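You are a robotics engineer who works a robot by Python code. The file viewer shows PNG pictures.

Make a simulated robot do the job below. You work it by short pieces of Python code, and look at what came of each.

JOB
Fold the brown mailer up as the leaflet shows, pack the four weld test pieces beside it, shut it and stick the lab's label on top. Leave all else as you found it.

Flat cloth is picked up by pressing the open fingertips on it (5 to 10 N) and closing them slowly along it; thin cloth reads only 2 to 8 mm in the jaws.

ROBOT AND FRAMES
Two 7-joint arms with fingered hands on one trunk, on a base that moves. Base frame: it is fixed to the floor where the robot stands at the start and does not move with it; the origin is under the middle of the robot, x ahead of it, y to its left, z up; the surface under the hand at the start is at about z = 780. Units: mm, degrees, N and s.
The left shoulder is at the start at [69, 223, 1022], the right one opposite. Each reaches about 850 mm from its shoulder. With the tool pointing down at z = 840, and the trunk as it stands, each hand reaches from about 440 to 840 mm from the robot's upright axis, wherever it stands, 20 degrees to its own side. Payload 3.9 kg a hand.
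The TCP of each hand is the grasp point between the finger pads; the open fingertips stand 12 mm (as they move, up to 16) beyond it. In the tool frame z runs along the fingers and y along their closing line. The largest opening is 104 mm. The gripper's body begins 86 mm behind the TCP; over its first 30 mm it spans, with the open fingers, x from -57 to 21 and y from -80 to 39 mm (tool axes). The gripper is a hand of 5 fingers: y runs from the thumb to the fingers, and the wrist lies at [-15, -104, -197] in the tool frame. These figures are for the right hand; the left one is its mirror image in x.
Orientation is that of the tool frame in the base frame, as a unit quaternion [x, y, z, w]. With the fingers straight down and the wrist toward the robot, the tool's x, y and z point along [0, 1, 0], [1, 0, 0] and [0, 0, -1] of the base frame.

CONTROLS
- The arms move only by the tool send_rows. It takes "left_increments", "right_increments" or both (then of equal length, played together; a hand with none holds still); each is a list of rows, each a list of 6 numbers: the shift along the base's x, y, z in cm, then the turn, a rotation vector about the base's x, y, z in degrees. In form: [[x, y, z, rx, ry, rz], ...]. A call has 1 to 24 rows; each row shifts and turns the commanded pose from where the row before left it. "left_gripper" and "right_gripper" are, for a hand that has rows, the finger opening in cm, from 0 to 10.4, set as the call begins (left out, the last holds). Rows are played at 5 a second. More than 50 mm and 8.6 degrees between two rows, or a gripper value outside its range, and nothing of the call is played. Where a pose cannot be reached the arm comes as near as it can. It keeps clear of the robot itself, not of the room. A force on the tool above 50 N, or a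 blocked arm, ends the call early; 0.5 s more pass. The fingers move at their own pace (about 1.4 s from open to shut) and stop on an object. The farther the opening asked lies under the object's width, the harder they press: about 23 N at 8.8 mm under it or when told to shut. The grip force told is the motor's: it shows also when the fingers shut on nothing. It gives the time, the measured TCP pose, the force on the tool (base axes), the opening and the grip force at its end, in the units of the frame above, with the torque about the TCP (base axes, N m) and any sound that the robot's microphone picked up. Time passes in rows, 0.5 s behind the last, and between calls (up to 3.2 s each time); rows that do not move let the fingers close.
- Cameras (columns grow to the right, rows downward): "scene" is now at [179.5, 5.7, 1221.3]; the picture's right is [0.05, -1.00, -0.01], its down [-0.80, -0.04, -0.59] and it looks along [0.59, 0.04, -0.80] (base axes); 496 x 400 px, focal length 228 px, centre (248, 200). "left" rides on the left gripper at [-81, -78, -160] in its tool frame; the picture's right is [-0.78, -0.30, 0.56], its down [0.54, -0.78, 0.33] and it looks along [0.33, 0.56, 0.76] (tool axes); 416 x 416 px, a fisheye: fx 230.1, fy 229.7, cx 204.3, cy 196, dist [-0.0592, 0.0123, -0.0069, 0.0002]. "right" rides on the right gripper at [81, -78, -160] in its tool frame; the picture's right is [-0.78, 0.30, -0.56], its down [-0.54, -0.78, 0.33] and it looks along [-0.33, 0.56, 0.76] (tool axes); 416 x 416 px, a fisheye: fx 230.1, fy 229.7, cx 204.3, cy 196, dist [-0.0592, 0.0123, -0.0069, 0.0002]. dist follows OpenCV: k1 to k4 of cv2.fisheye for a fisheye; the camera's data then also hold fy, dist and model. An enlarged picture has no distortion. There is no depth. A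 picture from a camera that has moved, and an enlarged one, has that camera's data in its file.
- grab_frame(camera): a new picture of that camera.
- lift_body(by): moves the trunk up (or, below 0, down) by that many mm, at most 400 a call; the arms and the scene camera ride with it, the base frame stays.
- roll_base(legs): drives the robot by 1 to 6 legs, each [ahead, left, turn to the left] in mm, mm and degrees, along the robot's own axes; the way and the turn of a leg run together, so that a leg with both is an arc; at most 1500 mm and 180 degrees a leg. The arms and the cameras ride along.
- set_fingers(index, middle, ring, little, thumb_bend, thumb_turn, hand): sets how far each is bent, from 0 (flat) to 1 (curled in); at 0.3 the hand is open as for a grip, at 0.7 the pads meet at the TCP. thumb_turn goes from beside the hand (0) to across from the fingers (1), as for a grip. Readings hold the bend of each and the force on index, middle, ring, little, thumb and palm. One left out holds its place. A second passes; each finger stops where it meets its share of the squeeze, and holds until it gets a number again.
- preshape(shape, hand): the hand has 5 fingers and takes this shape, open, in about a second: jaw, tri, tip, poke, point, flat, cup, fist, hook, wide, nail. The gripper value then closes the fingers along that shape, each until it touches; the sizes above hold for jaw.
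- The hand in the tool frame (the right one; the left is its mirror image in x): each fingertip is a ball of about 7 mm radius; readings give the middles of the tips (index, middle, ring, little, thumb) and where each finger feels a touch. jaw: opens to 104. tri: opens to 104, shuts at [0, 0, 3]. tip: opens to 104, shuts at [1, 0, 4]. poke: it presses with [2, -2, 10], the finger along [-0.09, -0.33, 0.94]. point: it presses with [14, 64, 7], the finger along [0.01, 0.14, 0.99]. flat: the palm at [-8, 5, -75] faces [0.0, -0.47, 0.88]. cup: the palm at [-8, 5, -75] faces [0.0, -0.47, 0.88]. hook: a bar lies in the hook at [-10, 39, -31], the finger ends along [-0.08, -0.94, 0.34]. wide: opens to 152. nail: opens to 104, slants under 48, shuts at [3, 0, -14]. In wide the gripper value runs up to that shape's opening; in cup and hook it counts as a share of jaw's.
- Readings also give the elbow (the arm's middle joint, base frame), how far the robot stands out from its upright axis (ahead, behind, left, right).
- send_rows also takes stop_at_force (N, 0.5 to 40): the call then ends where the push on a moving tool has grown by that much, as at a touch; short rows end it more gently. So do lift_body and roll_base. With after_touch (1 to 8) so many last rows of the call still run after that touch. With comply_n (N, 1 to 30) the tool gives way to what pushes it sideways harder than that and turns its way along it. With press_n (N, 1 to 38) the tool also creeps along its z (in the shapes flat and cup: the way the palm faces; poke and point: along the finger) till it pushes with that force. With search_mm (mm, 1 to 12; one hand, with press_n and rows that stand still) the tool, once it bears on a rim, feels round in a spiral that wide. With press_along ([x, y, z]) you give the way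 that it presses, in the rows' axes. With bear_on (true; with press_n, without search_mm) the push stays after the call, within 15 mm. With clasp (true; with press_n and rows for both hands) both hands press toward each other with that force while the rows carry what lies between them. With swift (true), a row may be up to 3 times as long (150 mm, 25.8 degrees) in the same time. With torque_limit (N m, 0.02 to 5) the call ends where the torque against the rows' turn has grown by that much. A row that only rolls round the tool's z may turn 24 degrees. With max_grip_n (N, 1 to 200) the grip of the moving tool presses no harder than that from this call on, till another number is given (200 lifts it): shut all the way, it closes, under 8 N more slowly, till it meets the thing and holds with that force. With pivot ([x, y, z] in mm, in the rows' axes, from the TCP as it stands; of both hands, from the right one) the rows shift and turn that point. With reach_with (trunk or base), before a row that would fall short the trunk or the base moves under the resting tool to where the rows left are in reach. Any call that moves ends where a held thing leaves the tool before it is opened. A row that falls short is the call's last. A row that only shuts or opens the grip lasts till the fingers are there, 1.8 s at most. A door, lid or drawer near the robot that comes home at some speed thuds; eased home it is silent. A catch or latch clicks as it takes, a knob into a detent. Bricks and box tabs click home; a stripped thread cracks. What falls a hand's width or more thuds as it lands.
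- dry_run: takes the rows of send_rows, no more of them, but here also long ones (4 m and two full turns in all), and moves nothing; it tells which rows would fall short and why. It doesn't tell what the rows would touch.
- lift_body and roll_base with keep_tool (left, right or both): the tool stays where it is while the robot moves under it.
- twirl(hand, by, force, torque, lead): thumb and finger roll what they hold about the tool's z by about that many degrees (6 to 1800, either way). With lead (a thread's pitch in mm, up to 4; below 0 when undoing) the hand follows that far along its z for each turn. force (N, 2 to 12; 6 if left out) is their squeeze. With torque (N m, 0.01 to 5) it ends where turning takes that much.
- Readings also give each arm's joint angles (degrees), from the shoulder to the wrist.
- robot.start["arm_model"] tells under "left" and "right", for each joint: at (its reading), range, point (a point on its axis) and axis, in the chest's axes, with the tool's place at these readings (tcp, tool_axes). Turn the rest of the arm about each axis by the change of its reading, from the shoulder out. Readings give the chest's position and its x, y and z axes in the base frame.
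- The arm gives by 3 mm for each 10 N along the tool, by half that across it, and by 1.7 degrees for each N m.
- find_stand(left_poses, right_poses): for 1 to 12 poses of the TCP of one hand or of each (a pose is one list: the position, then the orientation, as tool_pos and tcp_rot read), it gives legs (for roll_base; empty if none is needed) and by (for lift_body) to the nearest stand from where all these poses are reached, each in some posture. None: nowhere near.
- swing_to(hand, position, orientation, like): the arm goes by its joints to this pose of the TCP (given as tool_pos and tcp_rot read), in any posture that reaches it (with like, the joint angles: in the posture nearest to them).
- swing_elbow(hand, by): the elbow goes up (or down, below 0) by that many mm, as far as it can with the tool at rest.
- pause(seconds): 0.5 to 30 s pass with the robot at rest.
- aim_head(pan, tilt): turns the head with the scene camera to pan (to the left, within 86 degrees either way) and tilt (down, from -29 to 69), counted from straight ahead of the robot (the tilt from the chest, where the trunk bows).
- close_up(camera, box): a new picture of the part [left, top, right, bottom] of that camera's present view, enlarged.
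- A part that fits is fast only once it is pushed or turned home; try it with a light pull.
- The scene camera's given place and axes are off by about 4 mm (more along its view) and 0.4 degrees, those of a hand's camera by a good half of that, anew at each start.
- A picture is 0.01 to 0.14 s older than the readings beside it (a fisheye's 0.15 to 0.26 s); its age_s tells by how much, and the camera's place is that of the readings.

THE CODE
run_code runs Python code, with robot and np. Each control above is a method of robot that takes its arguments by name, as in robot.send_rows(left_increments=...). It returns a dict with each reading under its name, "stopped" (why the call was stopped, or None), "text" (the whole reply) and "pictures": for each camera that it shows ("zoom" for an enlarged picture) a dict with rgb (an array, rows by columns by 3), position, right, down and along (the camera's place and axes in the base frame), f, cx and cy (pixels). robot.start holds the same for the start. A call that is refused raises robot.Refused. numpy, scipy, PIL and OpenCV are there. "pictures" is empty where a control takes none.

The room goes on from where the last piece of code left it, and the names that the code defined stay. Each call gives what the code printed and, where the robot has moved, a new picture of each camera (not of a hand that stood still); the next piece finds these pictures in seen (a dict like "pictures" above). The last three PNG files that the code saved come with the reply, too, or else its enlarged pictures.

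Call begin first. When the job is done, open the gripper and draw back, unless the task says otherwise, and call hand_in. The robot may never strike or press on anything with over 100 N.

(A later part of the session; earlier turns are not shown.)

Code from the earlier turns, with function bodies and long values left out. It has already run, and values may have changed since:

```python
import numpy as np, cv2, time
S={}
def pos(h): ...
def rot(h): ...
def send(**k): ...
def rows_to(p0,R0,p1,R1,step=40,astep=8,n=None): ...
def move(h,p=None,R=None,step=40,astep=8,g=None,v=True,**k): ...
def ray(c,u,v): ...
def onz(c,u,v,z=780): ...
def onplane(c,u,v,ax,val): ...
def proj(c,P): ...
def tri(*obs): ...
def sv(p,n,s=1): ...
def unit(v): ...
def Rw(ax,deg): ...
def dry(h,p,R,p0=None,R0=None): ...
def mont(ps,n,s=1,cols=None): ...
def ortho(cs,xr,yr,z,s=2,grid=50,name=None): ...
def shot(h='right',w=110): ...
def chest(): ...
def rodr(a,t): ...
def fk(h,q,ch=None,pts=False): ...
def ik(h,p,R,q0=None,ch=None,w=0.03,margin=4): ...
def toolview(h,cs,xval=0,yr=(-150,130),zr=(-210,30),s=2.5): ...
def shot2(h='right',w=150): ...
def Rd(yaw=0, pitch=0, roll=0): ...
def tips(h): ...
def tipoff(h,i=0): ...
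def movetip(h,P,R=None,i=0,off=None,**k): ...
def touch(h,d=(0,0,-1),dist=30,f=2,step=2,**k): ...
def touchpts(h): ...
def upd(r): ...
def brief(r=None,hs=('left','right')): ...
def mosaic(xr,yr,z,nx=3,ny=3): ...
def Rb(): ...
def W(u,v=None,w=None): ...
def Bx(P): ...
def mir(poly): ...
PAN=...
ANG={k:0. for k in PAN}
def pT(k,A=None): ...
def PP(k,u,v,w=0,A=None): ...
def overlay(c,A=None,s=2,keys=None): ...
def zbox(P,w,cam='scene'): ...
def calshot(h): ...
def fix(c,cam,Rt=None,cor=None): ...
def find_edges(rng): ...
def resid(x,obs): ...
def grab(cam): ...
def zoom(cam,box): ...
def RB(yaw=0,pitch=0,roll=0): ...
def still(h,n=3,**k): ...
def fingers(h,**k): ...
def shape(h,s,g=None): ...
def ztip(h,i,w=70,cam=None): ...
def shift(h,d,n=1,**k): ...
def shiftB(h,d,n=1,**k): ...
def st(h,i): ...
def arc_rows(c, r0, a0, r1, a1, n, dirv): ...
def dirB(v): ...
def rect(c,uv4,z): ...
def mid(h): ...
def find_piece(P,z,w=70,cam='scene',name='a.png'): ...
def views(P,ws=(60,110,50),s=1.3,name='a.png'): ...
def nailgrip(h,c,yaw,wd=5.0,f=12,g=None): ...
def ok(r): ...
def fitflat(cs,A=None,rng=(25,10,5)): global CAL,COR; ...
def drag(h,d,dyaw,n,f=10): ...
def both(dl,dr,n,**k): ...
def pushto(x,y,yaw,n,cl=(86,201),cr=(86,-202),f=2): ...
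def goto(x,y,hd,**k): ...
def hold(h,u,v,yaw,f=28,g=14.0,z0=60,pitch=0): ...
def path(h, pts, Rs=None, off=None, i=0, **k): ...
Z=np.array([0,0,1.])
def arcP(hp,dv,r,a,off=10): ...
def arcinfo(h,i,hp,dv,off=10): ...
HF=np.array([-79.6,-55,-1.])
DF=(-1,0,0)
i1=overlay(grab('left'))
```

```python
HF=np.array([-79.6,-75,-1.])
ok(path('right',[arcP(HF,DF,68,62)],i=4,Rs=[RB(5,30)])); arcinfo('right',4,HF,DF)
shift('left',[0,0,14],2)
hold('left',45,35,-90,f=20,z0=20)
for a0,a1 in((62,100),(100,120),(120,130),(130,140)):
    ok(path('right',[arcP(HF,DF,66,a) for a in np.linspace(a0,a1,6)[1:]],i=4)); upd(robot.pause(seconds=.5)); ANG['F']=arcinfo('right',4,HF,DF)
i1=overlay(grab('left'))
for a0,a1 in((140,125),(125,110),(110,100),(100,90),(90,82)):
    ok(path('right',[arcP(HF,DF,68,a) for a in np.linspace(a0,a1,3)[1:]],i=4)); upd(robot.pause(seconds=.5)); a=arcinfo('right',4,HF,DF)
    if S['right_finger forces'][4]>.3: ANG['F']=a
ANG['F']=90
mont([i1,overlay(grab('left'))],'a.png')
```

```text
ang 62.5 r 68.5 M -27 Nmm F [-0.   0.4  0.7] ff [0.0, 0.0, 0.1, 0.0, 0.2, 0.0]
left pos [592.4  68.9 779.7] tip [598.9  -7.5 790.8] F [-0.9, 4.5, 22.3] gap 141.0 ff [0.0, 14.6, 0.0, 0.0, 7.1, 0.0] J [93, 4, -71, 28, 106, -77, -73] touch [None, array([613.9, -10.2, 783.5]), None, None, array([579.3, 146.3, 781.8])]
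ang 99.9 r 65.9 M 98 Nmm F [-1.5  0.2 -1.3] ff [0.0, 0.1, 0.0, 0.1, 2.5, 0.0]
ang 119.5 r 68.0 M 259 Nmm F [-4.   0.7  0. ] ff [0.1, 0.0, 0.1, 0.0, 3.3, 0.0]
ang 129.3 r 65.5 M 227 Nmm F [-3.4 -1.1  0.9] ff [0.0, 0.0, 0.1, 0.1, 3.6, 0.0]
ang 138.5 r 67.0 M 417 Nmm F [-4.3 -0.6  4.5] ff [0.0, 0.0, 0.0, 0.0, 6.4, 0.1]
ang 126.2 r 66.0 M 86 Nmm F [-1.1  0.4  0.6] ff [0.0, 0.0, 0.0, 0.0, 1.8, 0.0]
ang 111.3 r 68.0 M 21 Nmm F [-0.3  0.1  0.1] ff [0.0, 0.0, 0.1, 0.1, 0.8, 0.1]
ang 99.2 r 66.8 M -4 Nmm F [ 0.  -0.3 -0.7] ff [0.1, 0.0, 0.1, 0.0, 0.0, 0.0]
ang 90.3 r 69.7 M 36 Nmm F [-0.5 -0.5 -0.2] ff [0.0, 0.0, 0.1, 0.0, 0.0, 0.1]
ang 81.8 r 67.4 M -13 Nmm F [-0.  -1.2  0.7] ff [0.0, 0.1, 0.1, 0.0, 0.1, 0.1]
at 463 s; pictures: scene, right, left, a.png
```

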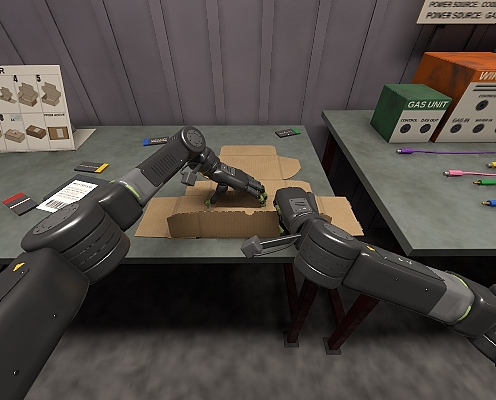

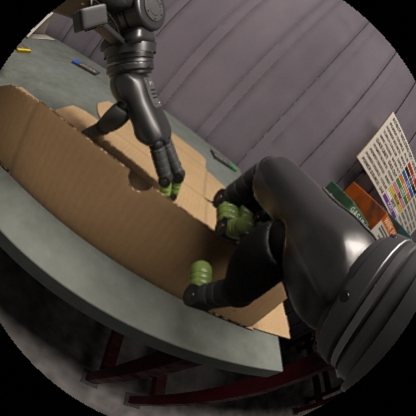

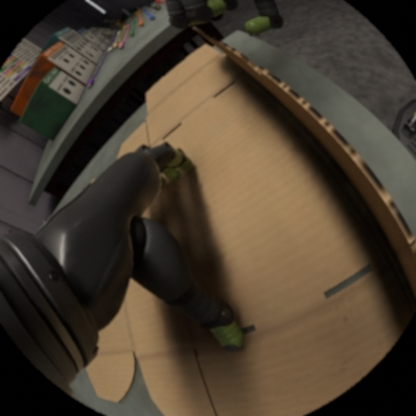

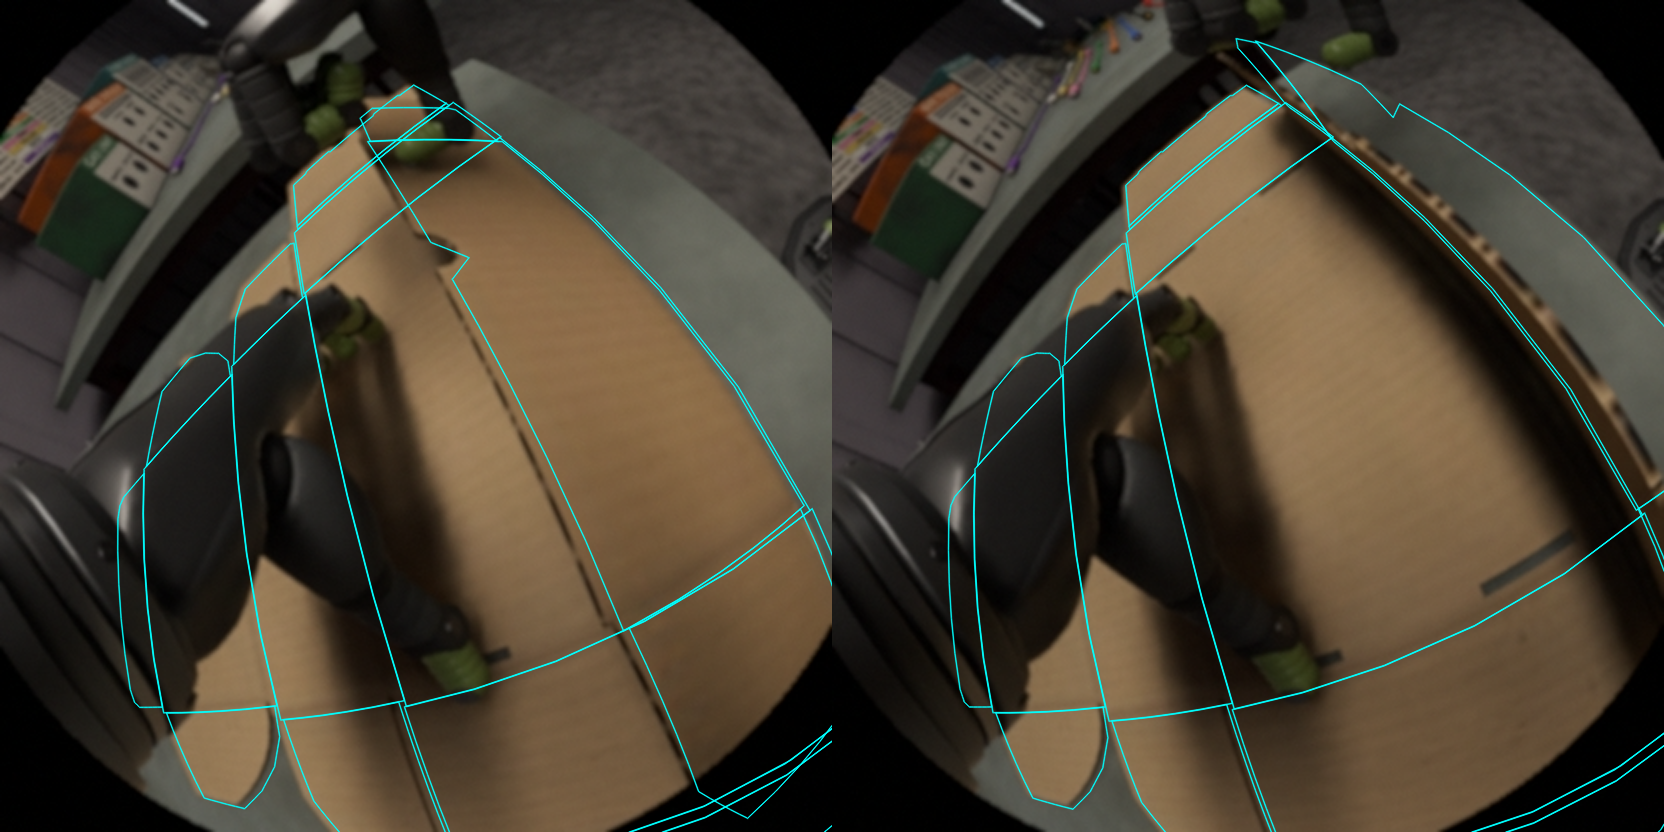

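```python
shiftB('right',[0,0,45],3); shiftB('right',[-50,-60,10],3)
shape('right','poke')
def A_(**k): a=dict(ANG); a.update(k); return a
def fitang(key,obs,rng=(-40,200)):
    # obs: (cam,u,v,panel,pu,pv)
    best=min(np.arange(*rng,.5),key=lambda a:sum(np.sum((proj(c,PP(p,pu,pv,0,A_(**{key:a})))[0]-[u,v])**2) for c,u,v,p,pu,pv in obs)); return best
ANG['F']=104
movetip('right',W(-90,-176,110),RB(30),v=False)
mont([overlay(zbox(W(0,0,0),200)),overlay(grab('right'))],'a.png')
```

```text
at 469 s; pictures: scene, right, a.png
```

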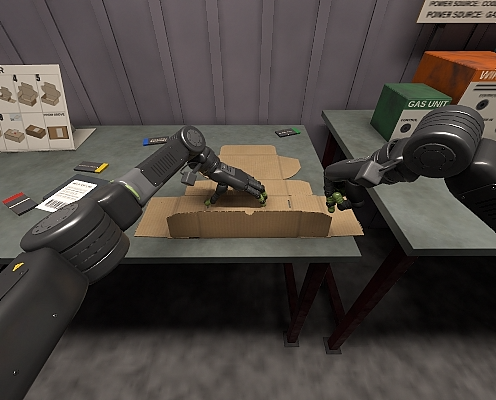

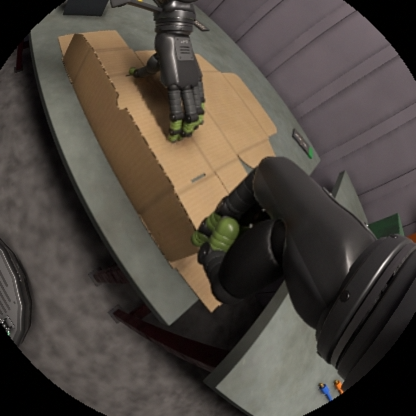

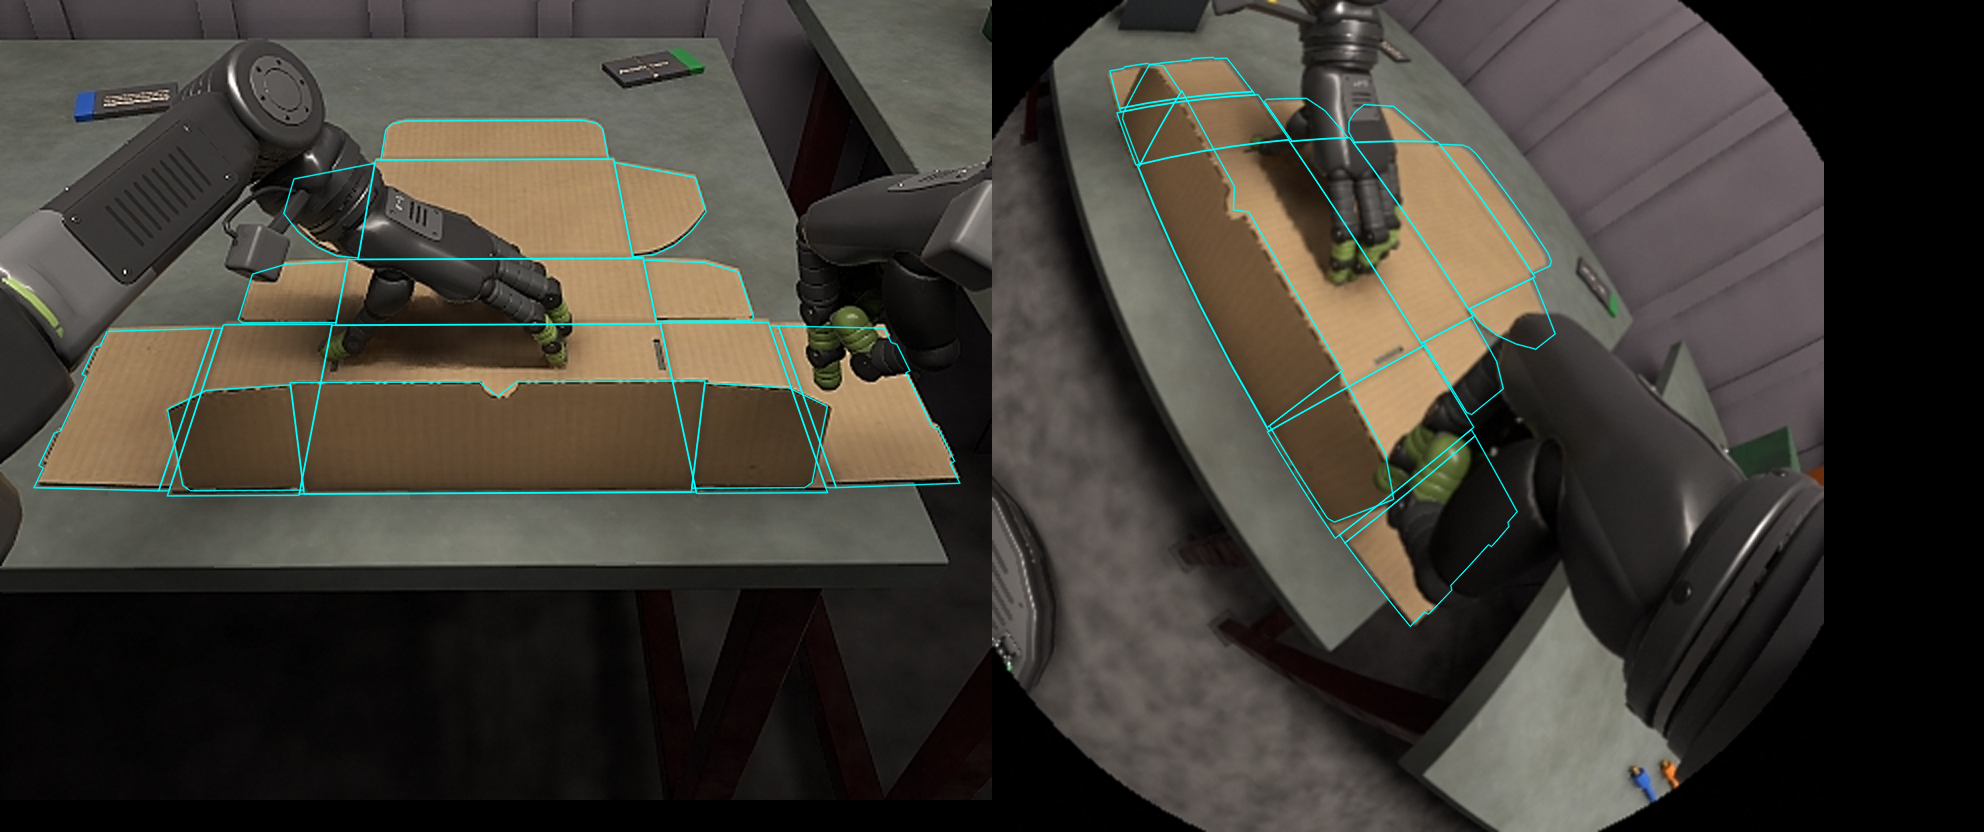

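```python
def earP(k,a,Fa,hh=58,r=52,off=11):
    par=PAN[k][0]; su=-1 if par=='F' else 1; sv_=1 if k[-1]=='l' else -1
    return PP(k,su*(79.6+hh),sv_*(120.7+r),-off,A_(**{k:a,par:Fa}))
def Fof(a,F0=104): return np.interp(a,[0,15,40,90],[F0,min(F0,100),min(F0,94),min(F0,92.5)])
ok(movetip('right',earP('EFr',-8,104)+[0,0,40],RB(30),v=False)); ok(movetip('right',earP('EFr',-8,104),RB(30),v=False,step=15))
def fb(h): print('tip',Bx(tips(h)[0]).round(1),'F',Rb().inv().apply(S[h+'_force']).round(1),'ff',S[h+'_finger forces'])
for a0,a1 in((0,30),(30,60),(60,90),(90,115),(115,135)):
    ok(path('right',[earP('EFr',a,Fof(a)) for a in np.linspace(a0,a1,6)[1:]])); fb('right')
ANG.update(EFr=135,F=92.5)
i1=overlay(grab('left')); i2=overlay(grab('right'))
ok(path('right',[earP('EFr',a,Fof(a)) for a in np.linspace(135,70,8)[1:]])); fb('right')
ANG.update(EFr=95)
mont([i1,i2,overlay(grab('left')),overlay(grab('right'))],'a.png',.9,2)
```

```text
tip [ -60.6 -174.8   55.2] F [-3.4 -1.6  0.7] ff [3.3, 0.0, 0.1, 0.0, 0.0, 0.0]
tip [ -33.2 -152.4   54.8] F [-4.9 -1.   4.2] ff [6.2, 0.0, 0.1, 0.0, 0.0, 0.1]
tip [ -29.4 -131.5   57.1] F [-2.6 -2.3  2.6] ff [4.1, 0.0, 0.0, 0.0, 0.1, 0.1]
tip [ -27.8 -108.8   56.9] F [-3.3 -1.6  3.2] ff [4.9, 0.1, 0.0, 0.0, 0.0, 0.0]
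tip [-31.3 -90.9  54.5] F [-1.7 -1.1  2. ] ff [3.9, 0.0, 0.0, 0.1, 0.0, 0.1]
tip [ -28.6 -144.5   53.4] F [-1.8  3.2  3.6] ff [4.3, 0.0, 0.0, 0.1, 0.1, 0.0]
at 480 s; pictures: scene, right, a.png
```

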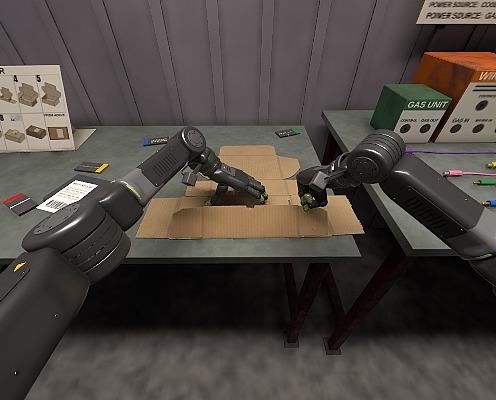

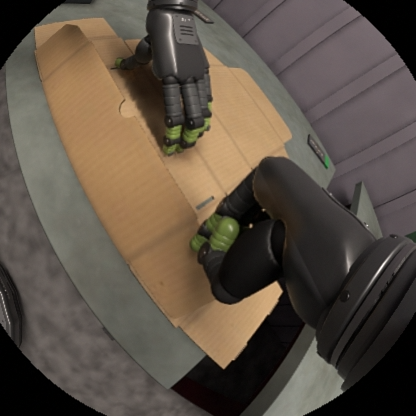

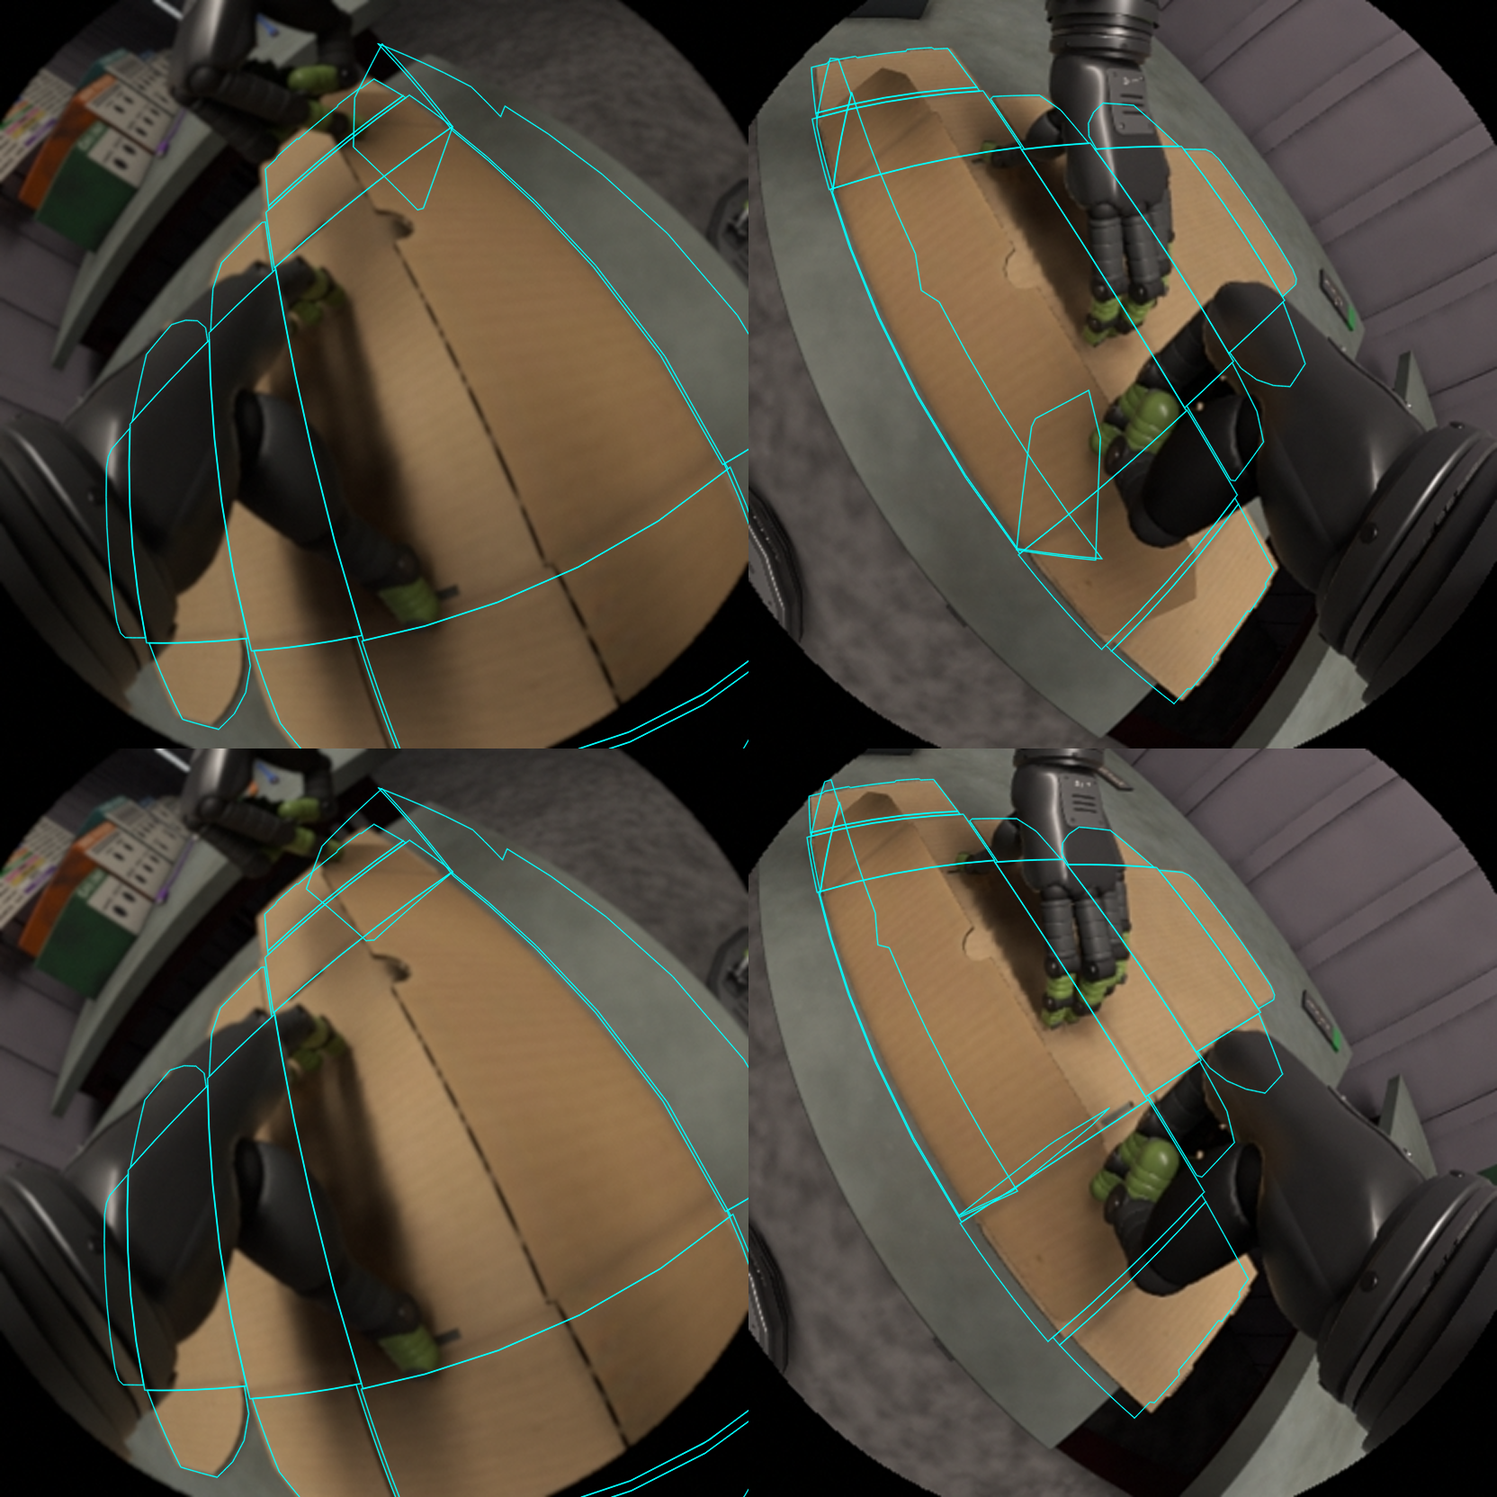

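```python
ANG.update(EFr=0,F=106)
ok(path('right',[W(-60,-165,62),W(-90,-175,62),W(-100,-175,110)]))
shift('left',[0,0,10],2)
off=(tipoff('left',1)+tipoff('left',4))/2
r=movetip('left',W(-52,35,13),RB(-90),off=off,step=12); fb('left')
touch('left',dist=10,f=3,step=1.5)
r=still('left',8,press_n=24,bear_on=True,press_along=[0,0,-1]); brief(r,('left',))
ANG.update(F=90)
mont([overlay(zbox(W(0,0,0),200)),overlay(grab('right'))],'a.png')
```

```text
left pos [497.   50.1 783.8] tip [504.2 -26.6 792. ] F [1.7, 0.5, 4.3] gap 140.2 ff [0.0, 4.3, 0.0, 0.1, 0.3, 0.6] J [88, 24, -74, 75, 100, -70, -45] touch [None, array([521.5, -28.5, 783.5]), None, None, None]
tip [-63.4 -44.    8.7] F [1.8 0.2 4.3] ff [0.0, 4.3, 0.0, 0.1, 0.3, 0.6]
left pos [495.5  51.2 780.5] tip [502.4 -26.4 791.6] F [-1.8, 6.4, 25.3] gap 141.1 ff [0.1, 21.2, 0.1, 0.0, 4.4, 0.5] J [87, 25, -73, 75, 100, -68, -47] touch [None, array([517.3, -26.7, 782.9]), None, None, array([481.3, 129.2, 783.4])]
at 488 s; pictures: scene, right, left, a.png
```

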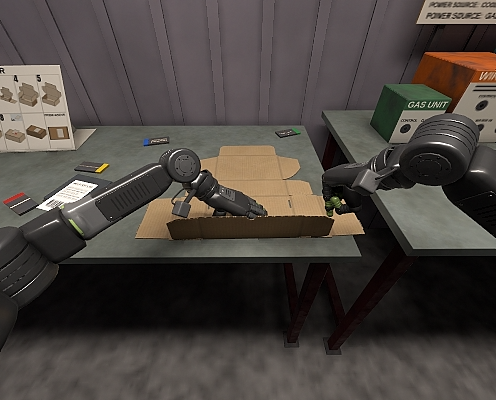

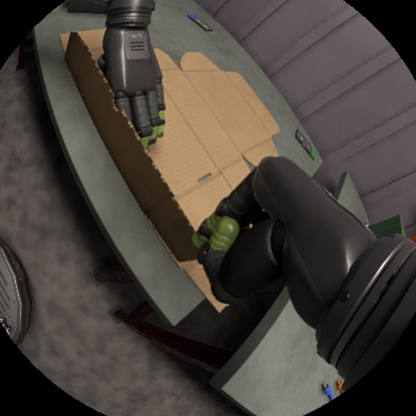

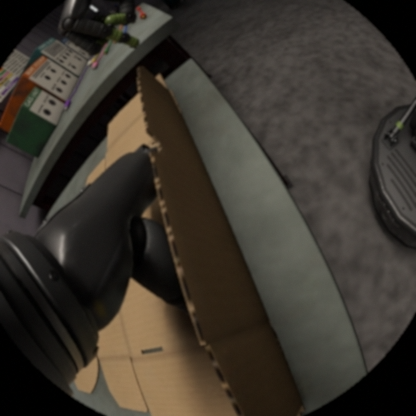

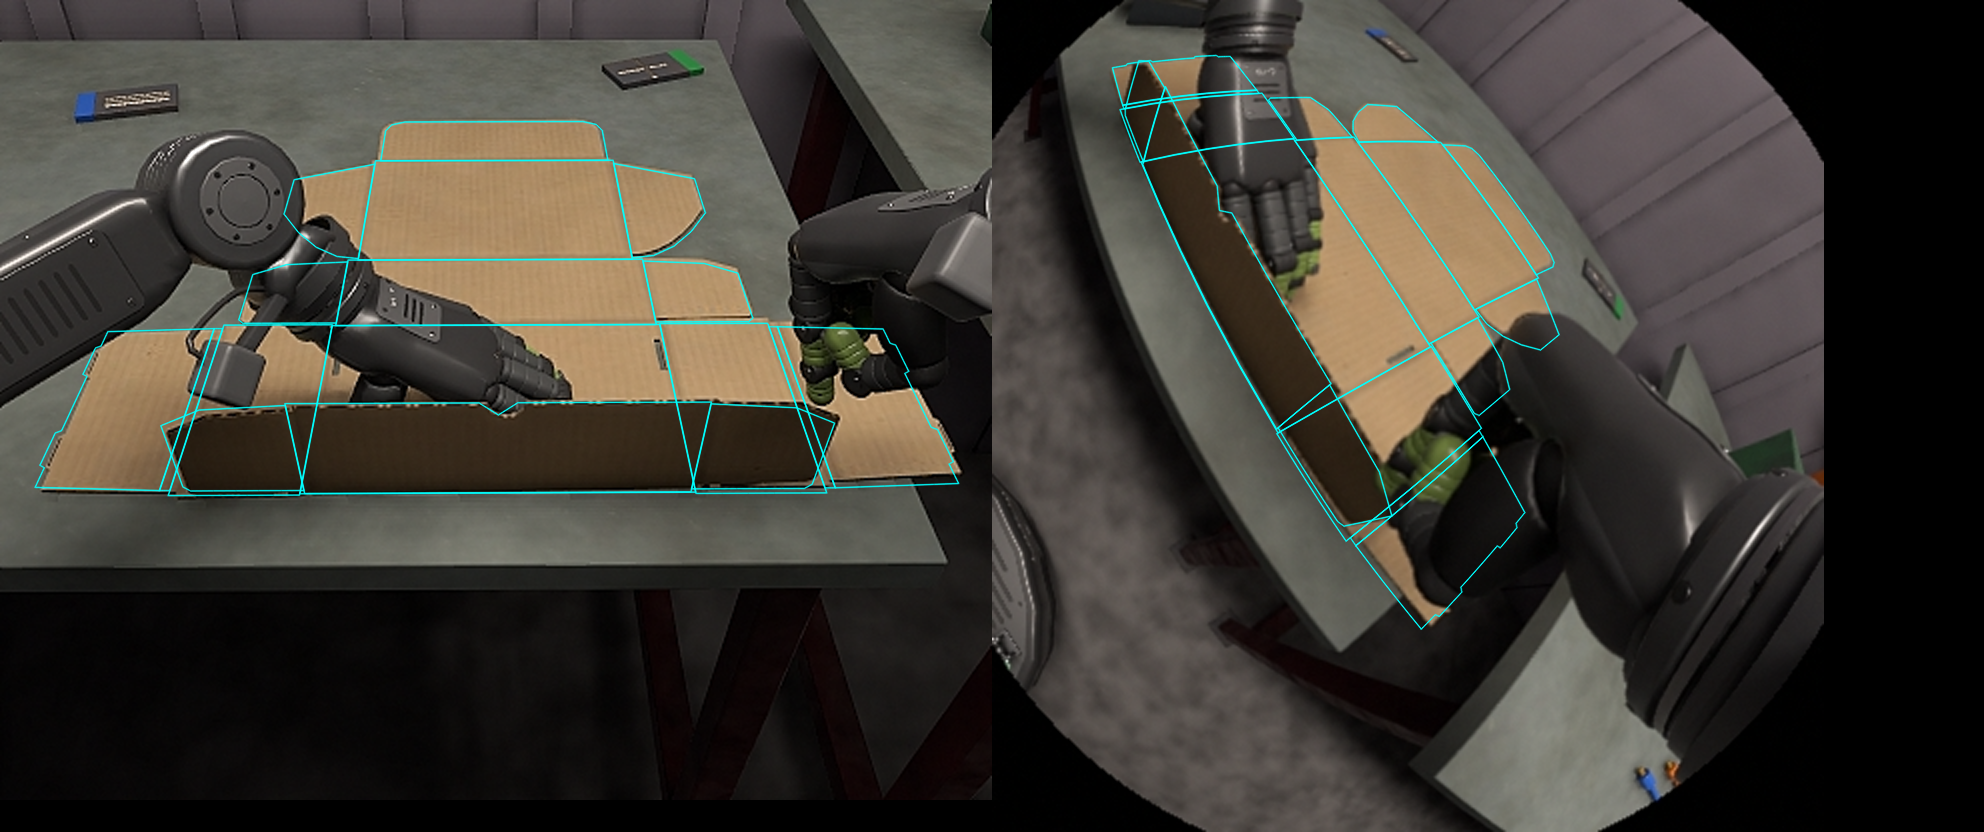

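```python
fitflat(mosaic((450,1000),(-280,330),783.3,2,2)[1:],A=[3,4,6,7,8,9,10,5],rng=(8,5))
ok(movetip('right',earP('EFr',-8,90)+[0,0,40],RB(30),v=False)); ok(movetip('right',earP('EFr',-8,90),RB(30),v=False,step=15))
for a0,a1 in((0,20),(20,40),(40,65)):
    ok(path('right',[earP('EFr',a,90) for a in np.linspace(a0,a1,6)[1:]])); fb('right')
ANG.update(EFr=65)
mont([overlay(grab('left')),overlay(grab('right'))],'a.png',.9,2)
```

```text
95 0.24 {'x': 561.6590202378757, 'y': 24.5909832252197, 'yaw': 10.706316847099673, 'z': 783.3}
tip [ -70.4 -171.5   58.4] F [-1.8 -0.3  0.8] ff [2.0, 0.0, 0.1, 0.0, 0.0, 0.0]
tip [ -52.7 -168.1   54.2] F [-1.7 -0.3  0.7] ff [1.5, 0.1, 0.0, 0.0, 0.0, 0.1]
tip [ -35.1 -151.5   59.1] F [-0.5 -0.3  0.2] ff [1.3, 0.0, 0.0, 0.0, 0.0, 0.0]
at 494 s; pictures: scene, right, a.png
```

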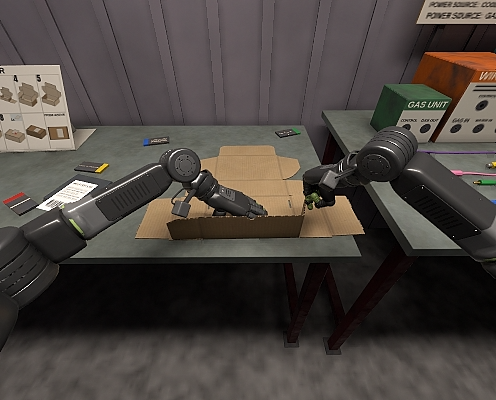

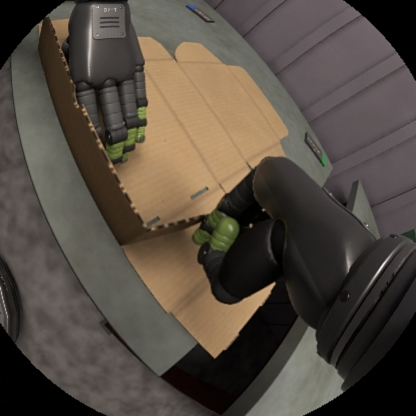

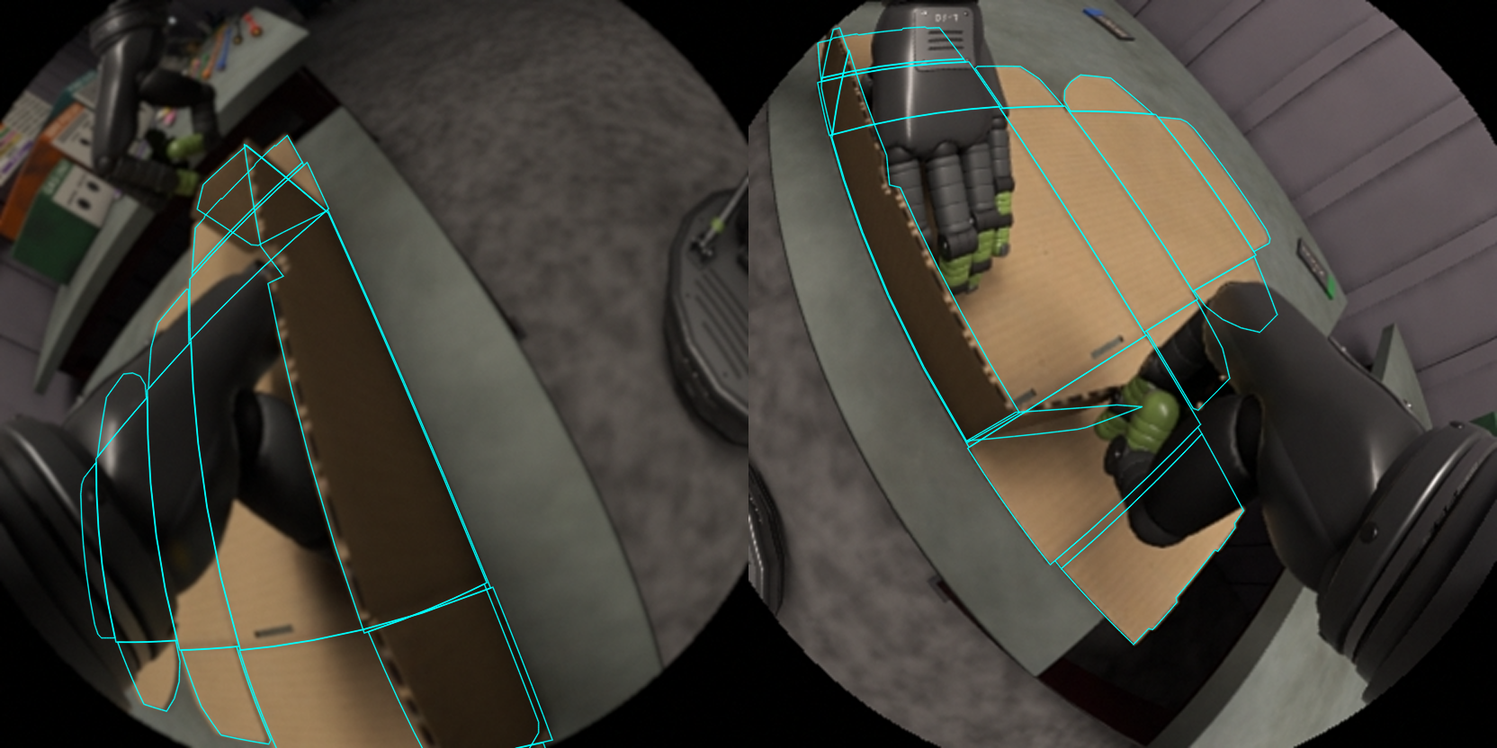

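```python
for a0,a1 in((65,100),(100,127)):
    ok(path('right',[earP('EFr',a,90) for a in np.linspace(a0,a1,7)[1:]])); fb('right')
ANG.update(EFr=133,F=88); i1=overlay(zbox(W(-40,-100,40),200,'right'))
ok(path('right',[earP('EFr',a,90) for a in np.linspace(127,65,8)[1:]])); fb('right')
ANG.update(EFr=95)
mont([i1,overlay(zbox(W(-40,-100,40),200,'right'))],'a.png',.9,2)
```

```text
tip [ -38.2 -123.3   59.6] F [ 0.9 -0.2 -0.8] ff [0.8, 0.0, 0.0, 0.1, 0.0, 0.1]
tip [-27.8 -96.2  56.2] F [ 0.5 -0.9  0.7] ff [0.7, 0.0, 0.1, 0.0, 0.1, 0.1]
tip [ -31.5 -150.4   54.4] F [ 0.2 -0.4 -0.6] ff [0.0, 0.1, 0.1, 0.0, 0.1, 0.0]
at 500 s; pictures: scene, right, a.png
```

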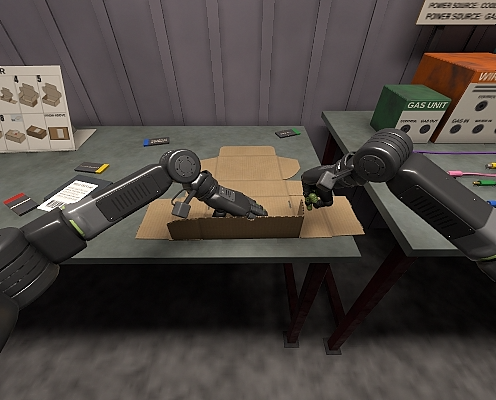

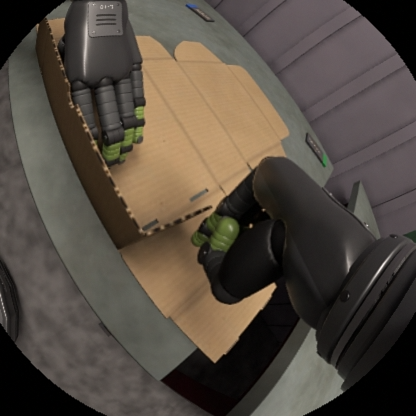

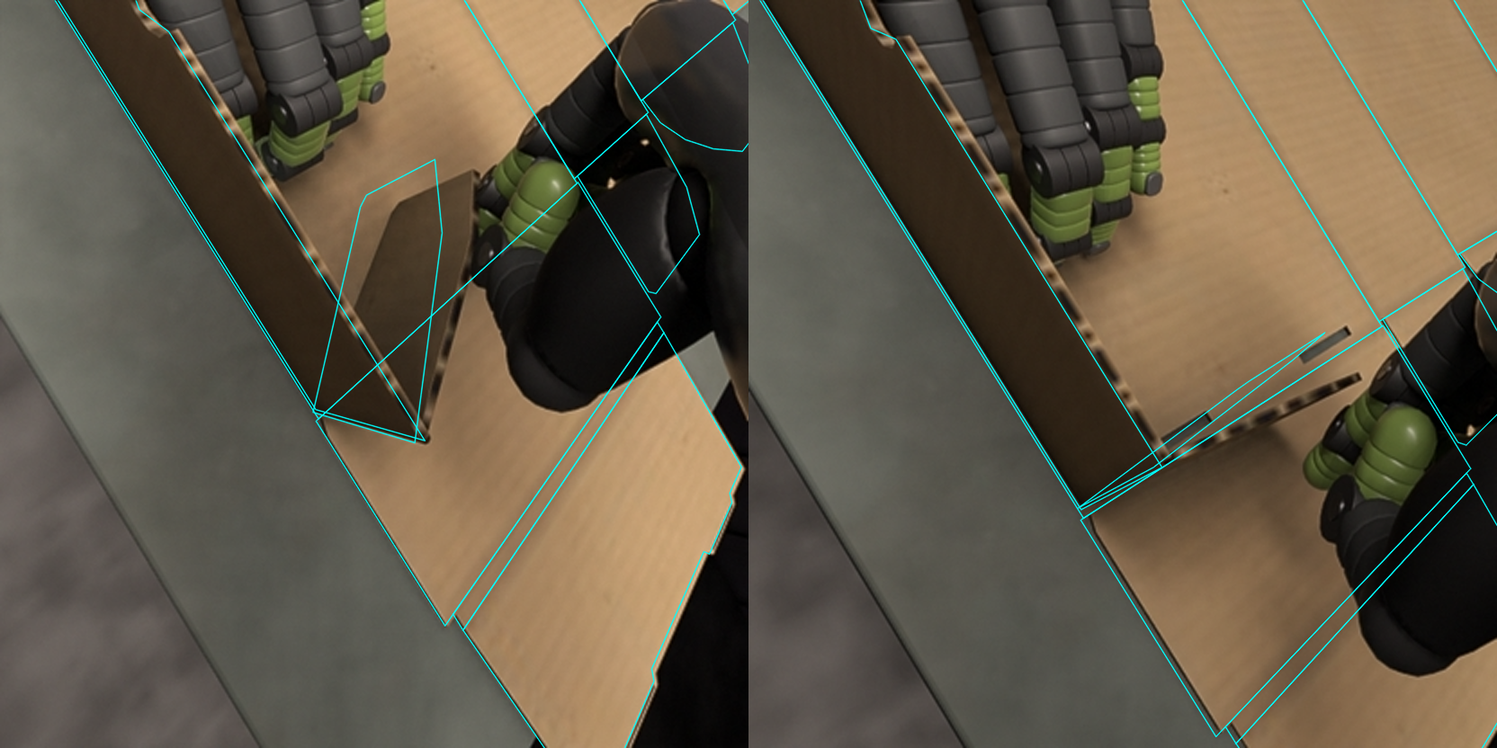

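```python
ok(path('right',[earP('EFr',a,88,r=47) for a in np.linspace(65,145,12)[1:]])); fb('right')
ANG.update(EFr=140,F=88); i1=overlay(zbox(W(-40,-100,40),200,'right'))
ok(path('right',[earP('EFr',a,88,r=47) for a in np.linspace(145,75,8)[1:]])); fb('right')
ANG.update(EFr=100)
mont([i1,overlay(zbox(W(-40,-100,40),200,'right'))],'a.png',.9,2)
```

```text
tip [-43.9 -88.   55. ] F [ 0.5 -2.  -0.1] ff [1.5, 0.0, 0.0, 0.0, 0.0, 0.0]
tip [ -42.  -141.4   60.7] F [0.1 0.4 0.3] ff [0.1, 0.1, 0.0, 0.0, 0.0, 0.0]
at 505 s; pictures: scene, right, a.png
```

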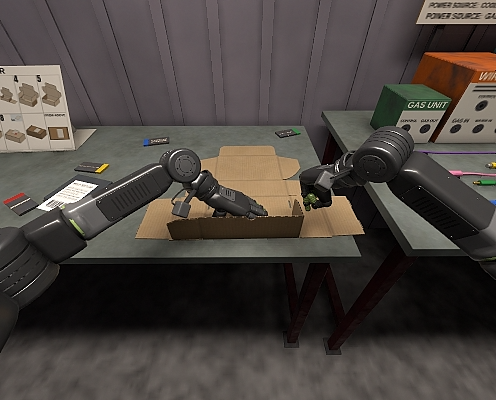

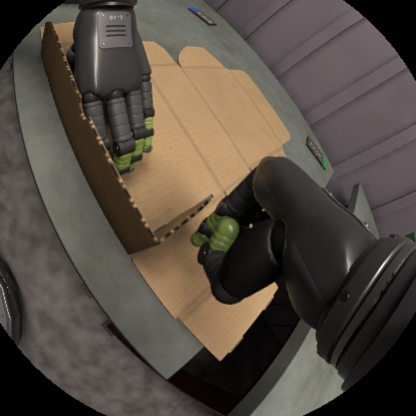

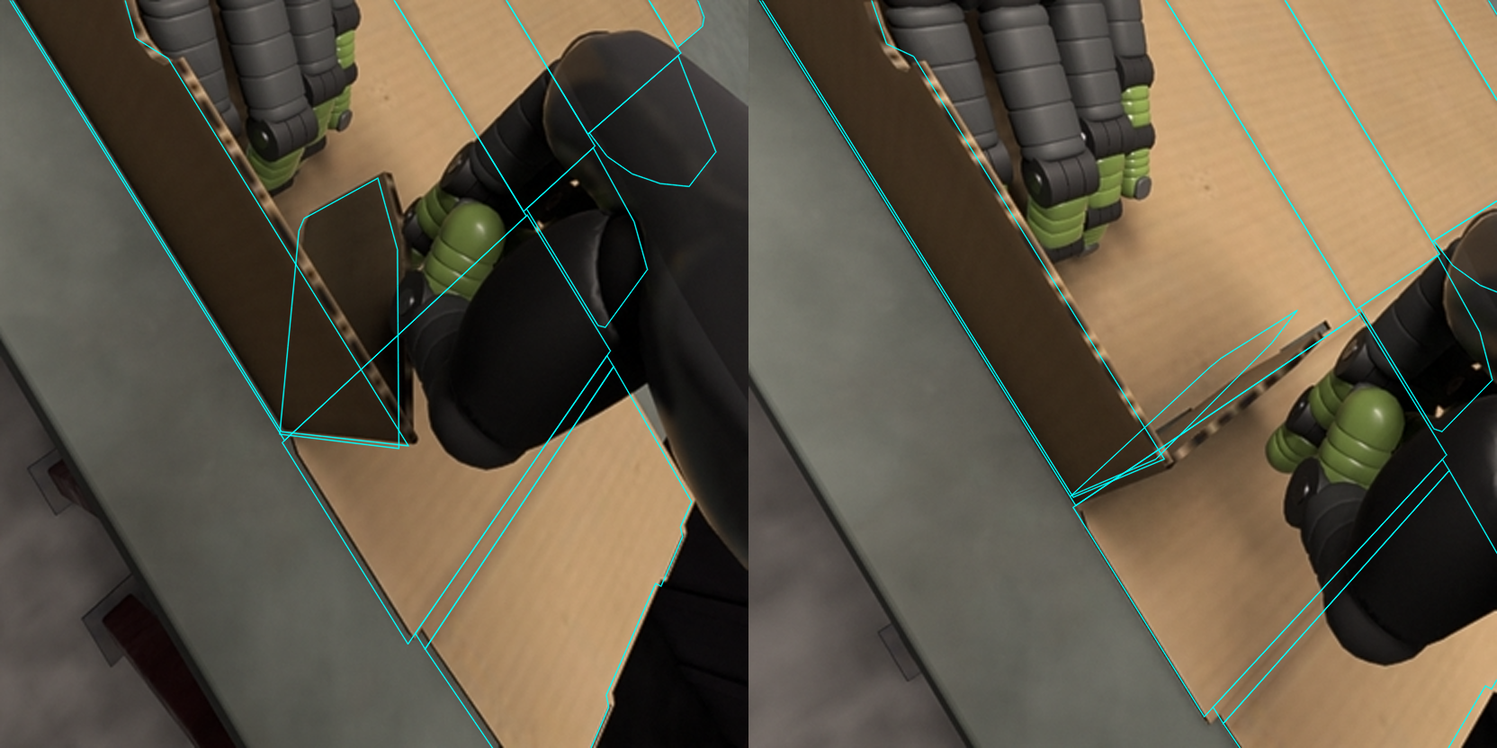

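```python
ANG.update(EFr=95)
shiftB('right',[0,-10,60],3); shiftB('right',[0,-100,20],3)
shift('left',[0,0,8],2); shiftB('left',[30,0,5],3); shiftB('left',[0,0,110],4); shiftB('left',[-40,170,0],5)
shape('left','poke'); shape('right','wide',12.0)
hold('right',25,-5,85,f=24,z0=130)
ANG.update(F=92)
movetip('left',earP('EFl',-8,92)+[0,0,50],RB(-30),v=False)
mont([overlay(zbox(W(0,0,0),200)),overlay(grab('left'))],'a.png')
```

```text
right pos [580.1  24.1 787.2] tip [567.7  85.8 789.7] F [-0.4, -5.5, 24.5] gap 122.2 ff [3.4, 11.0, 0.0, 0.1, 10.6, 0.0] J [85, 8, -54, 46, 86, -79, -57] touch [array([565.1,  88.9, 782.7]), array([581.6,  95.9, 783.2]), None, None, array([585.7, -48. , 782.9])]
at 528 s; pictures: scene, right, left, a.png
```

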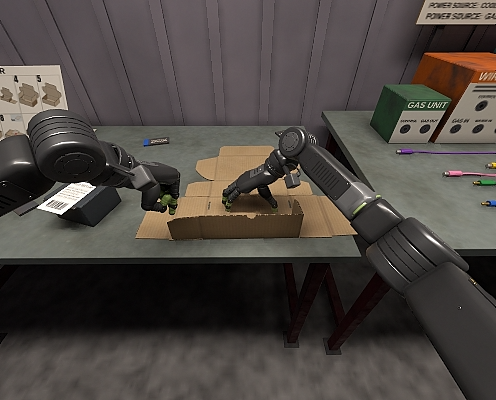

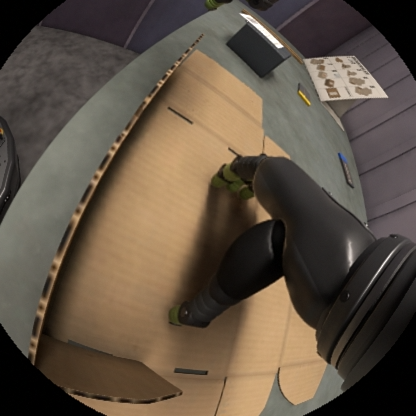

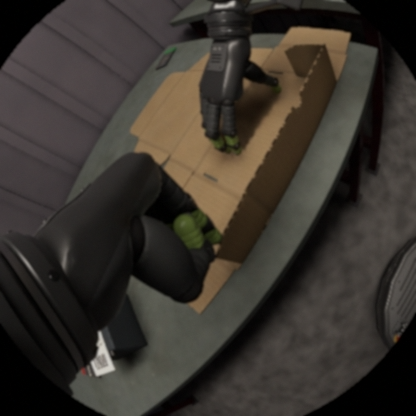

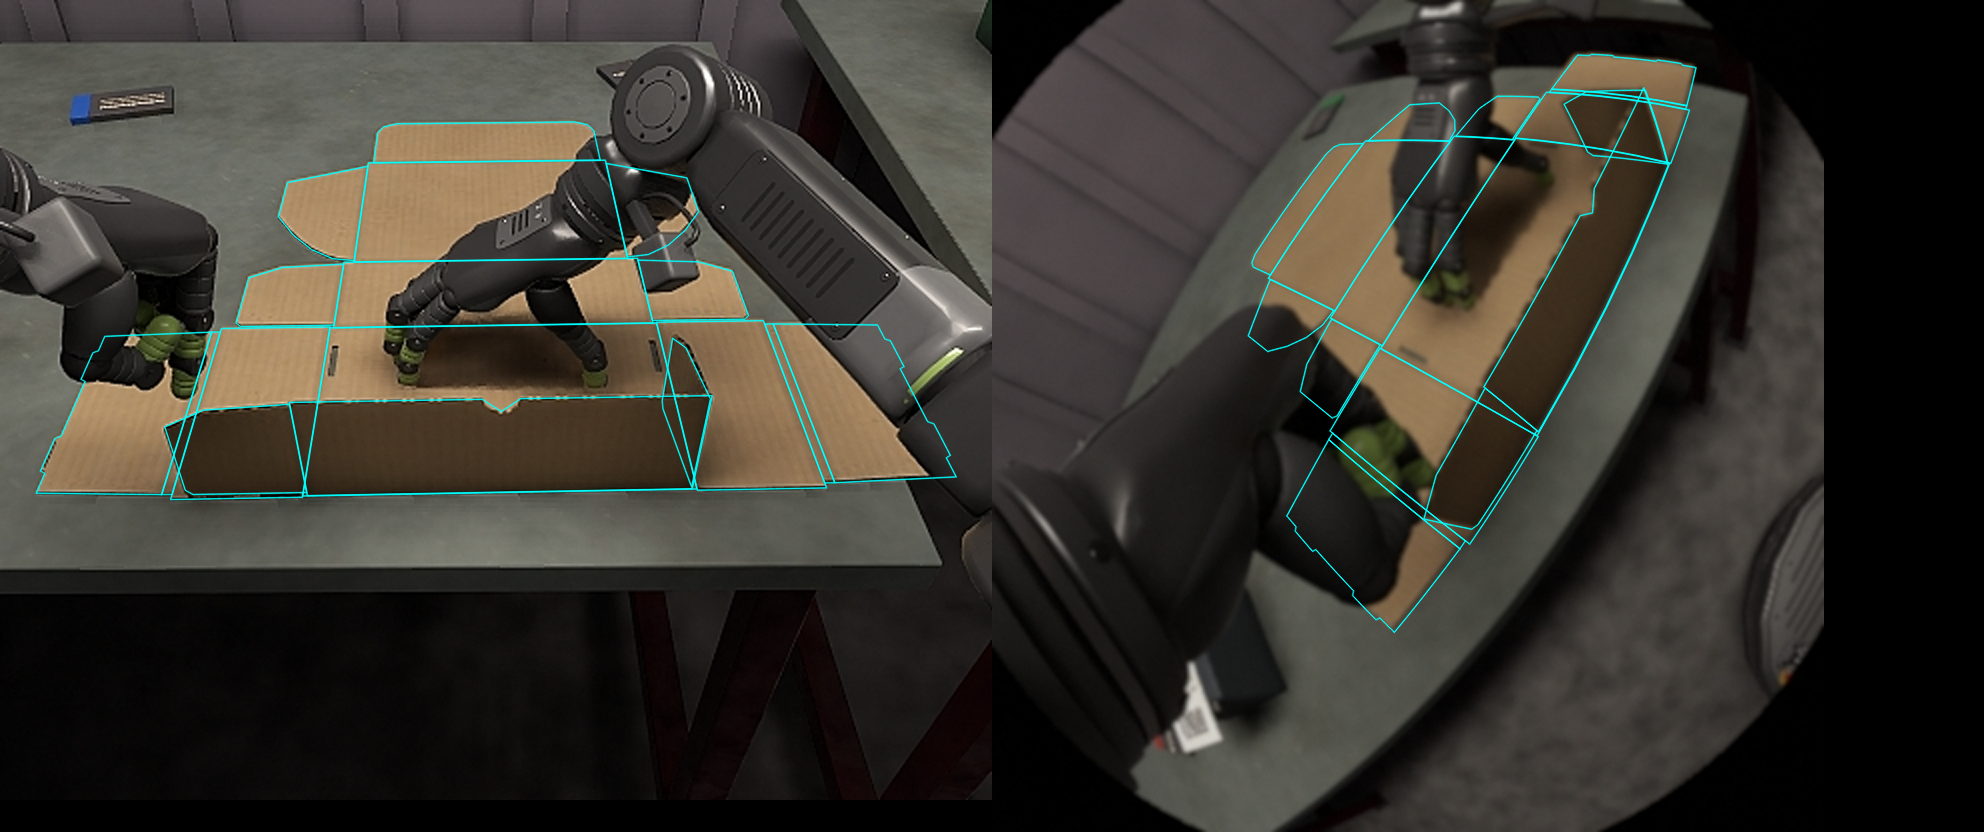

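```python
ok(movetip('left',earP('EFl',-8,92),RB(-30),v=False,step=15))
for a0,a1,r_ in((0,25,52),(25,65,52),(65,105,50),(105,148,47)):
    ok(path('left',[earP('EFl',a,92,r=r_) for a in np.linspace(a0,a1,7)[1:]])); fb('left')
ANG.update(EFl=142); i1=overlay(zbox(W(-40,100,40),200,'left'))
ok(path('left',[earP('EFl',a,92,r=47) for a in np.linspace(148,75,8)[1:]])); fb('left')
ANG.update(EFl=100)
mont([i1,overlay(zbox(W(-40,100,40),200,'left'))],'a.png',.9,2)
```

```text
tip [-64.5 169.1  57.8] F [-0.9  1.6  0.4] ff [1.2, 0.0, 0.0, 0.0, 0.0, 0.0]
tip [-35.9 154.3  55.6] F [-0.7  1.   0.2] ff [1.1, 0.1, 0.1, 0.1, 0.1, 0.0]
tip [-19.8 115.7  53.3] F [1.  0.9 0.5] ff [0.9, 0.0, 0.1, 0.1, 0.0, 0.0]
tip [-43.6  86.7  55.8] F [1.5 1.9 1.3] ff [2.6, 0.1, 0.1, 0.1, 0.0, 0.0]
tip [-38.4 143.   54. ] F [ 0.   0.2 -0.5] ff [0.0, 0.0, 0.0, 0.0, 0.0, 0.1]
at 540 s; pictures: scene, left, a.png
```

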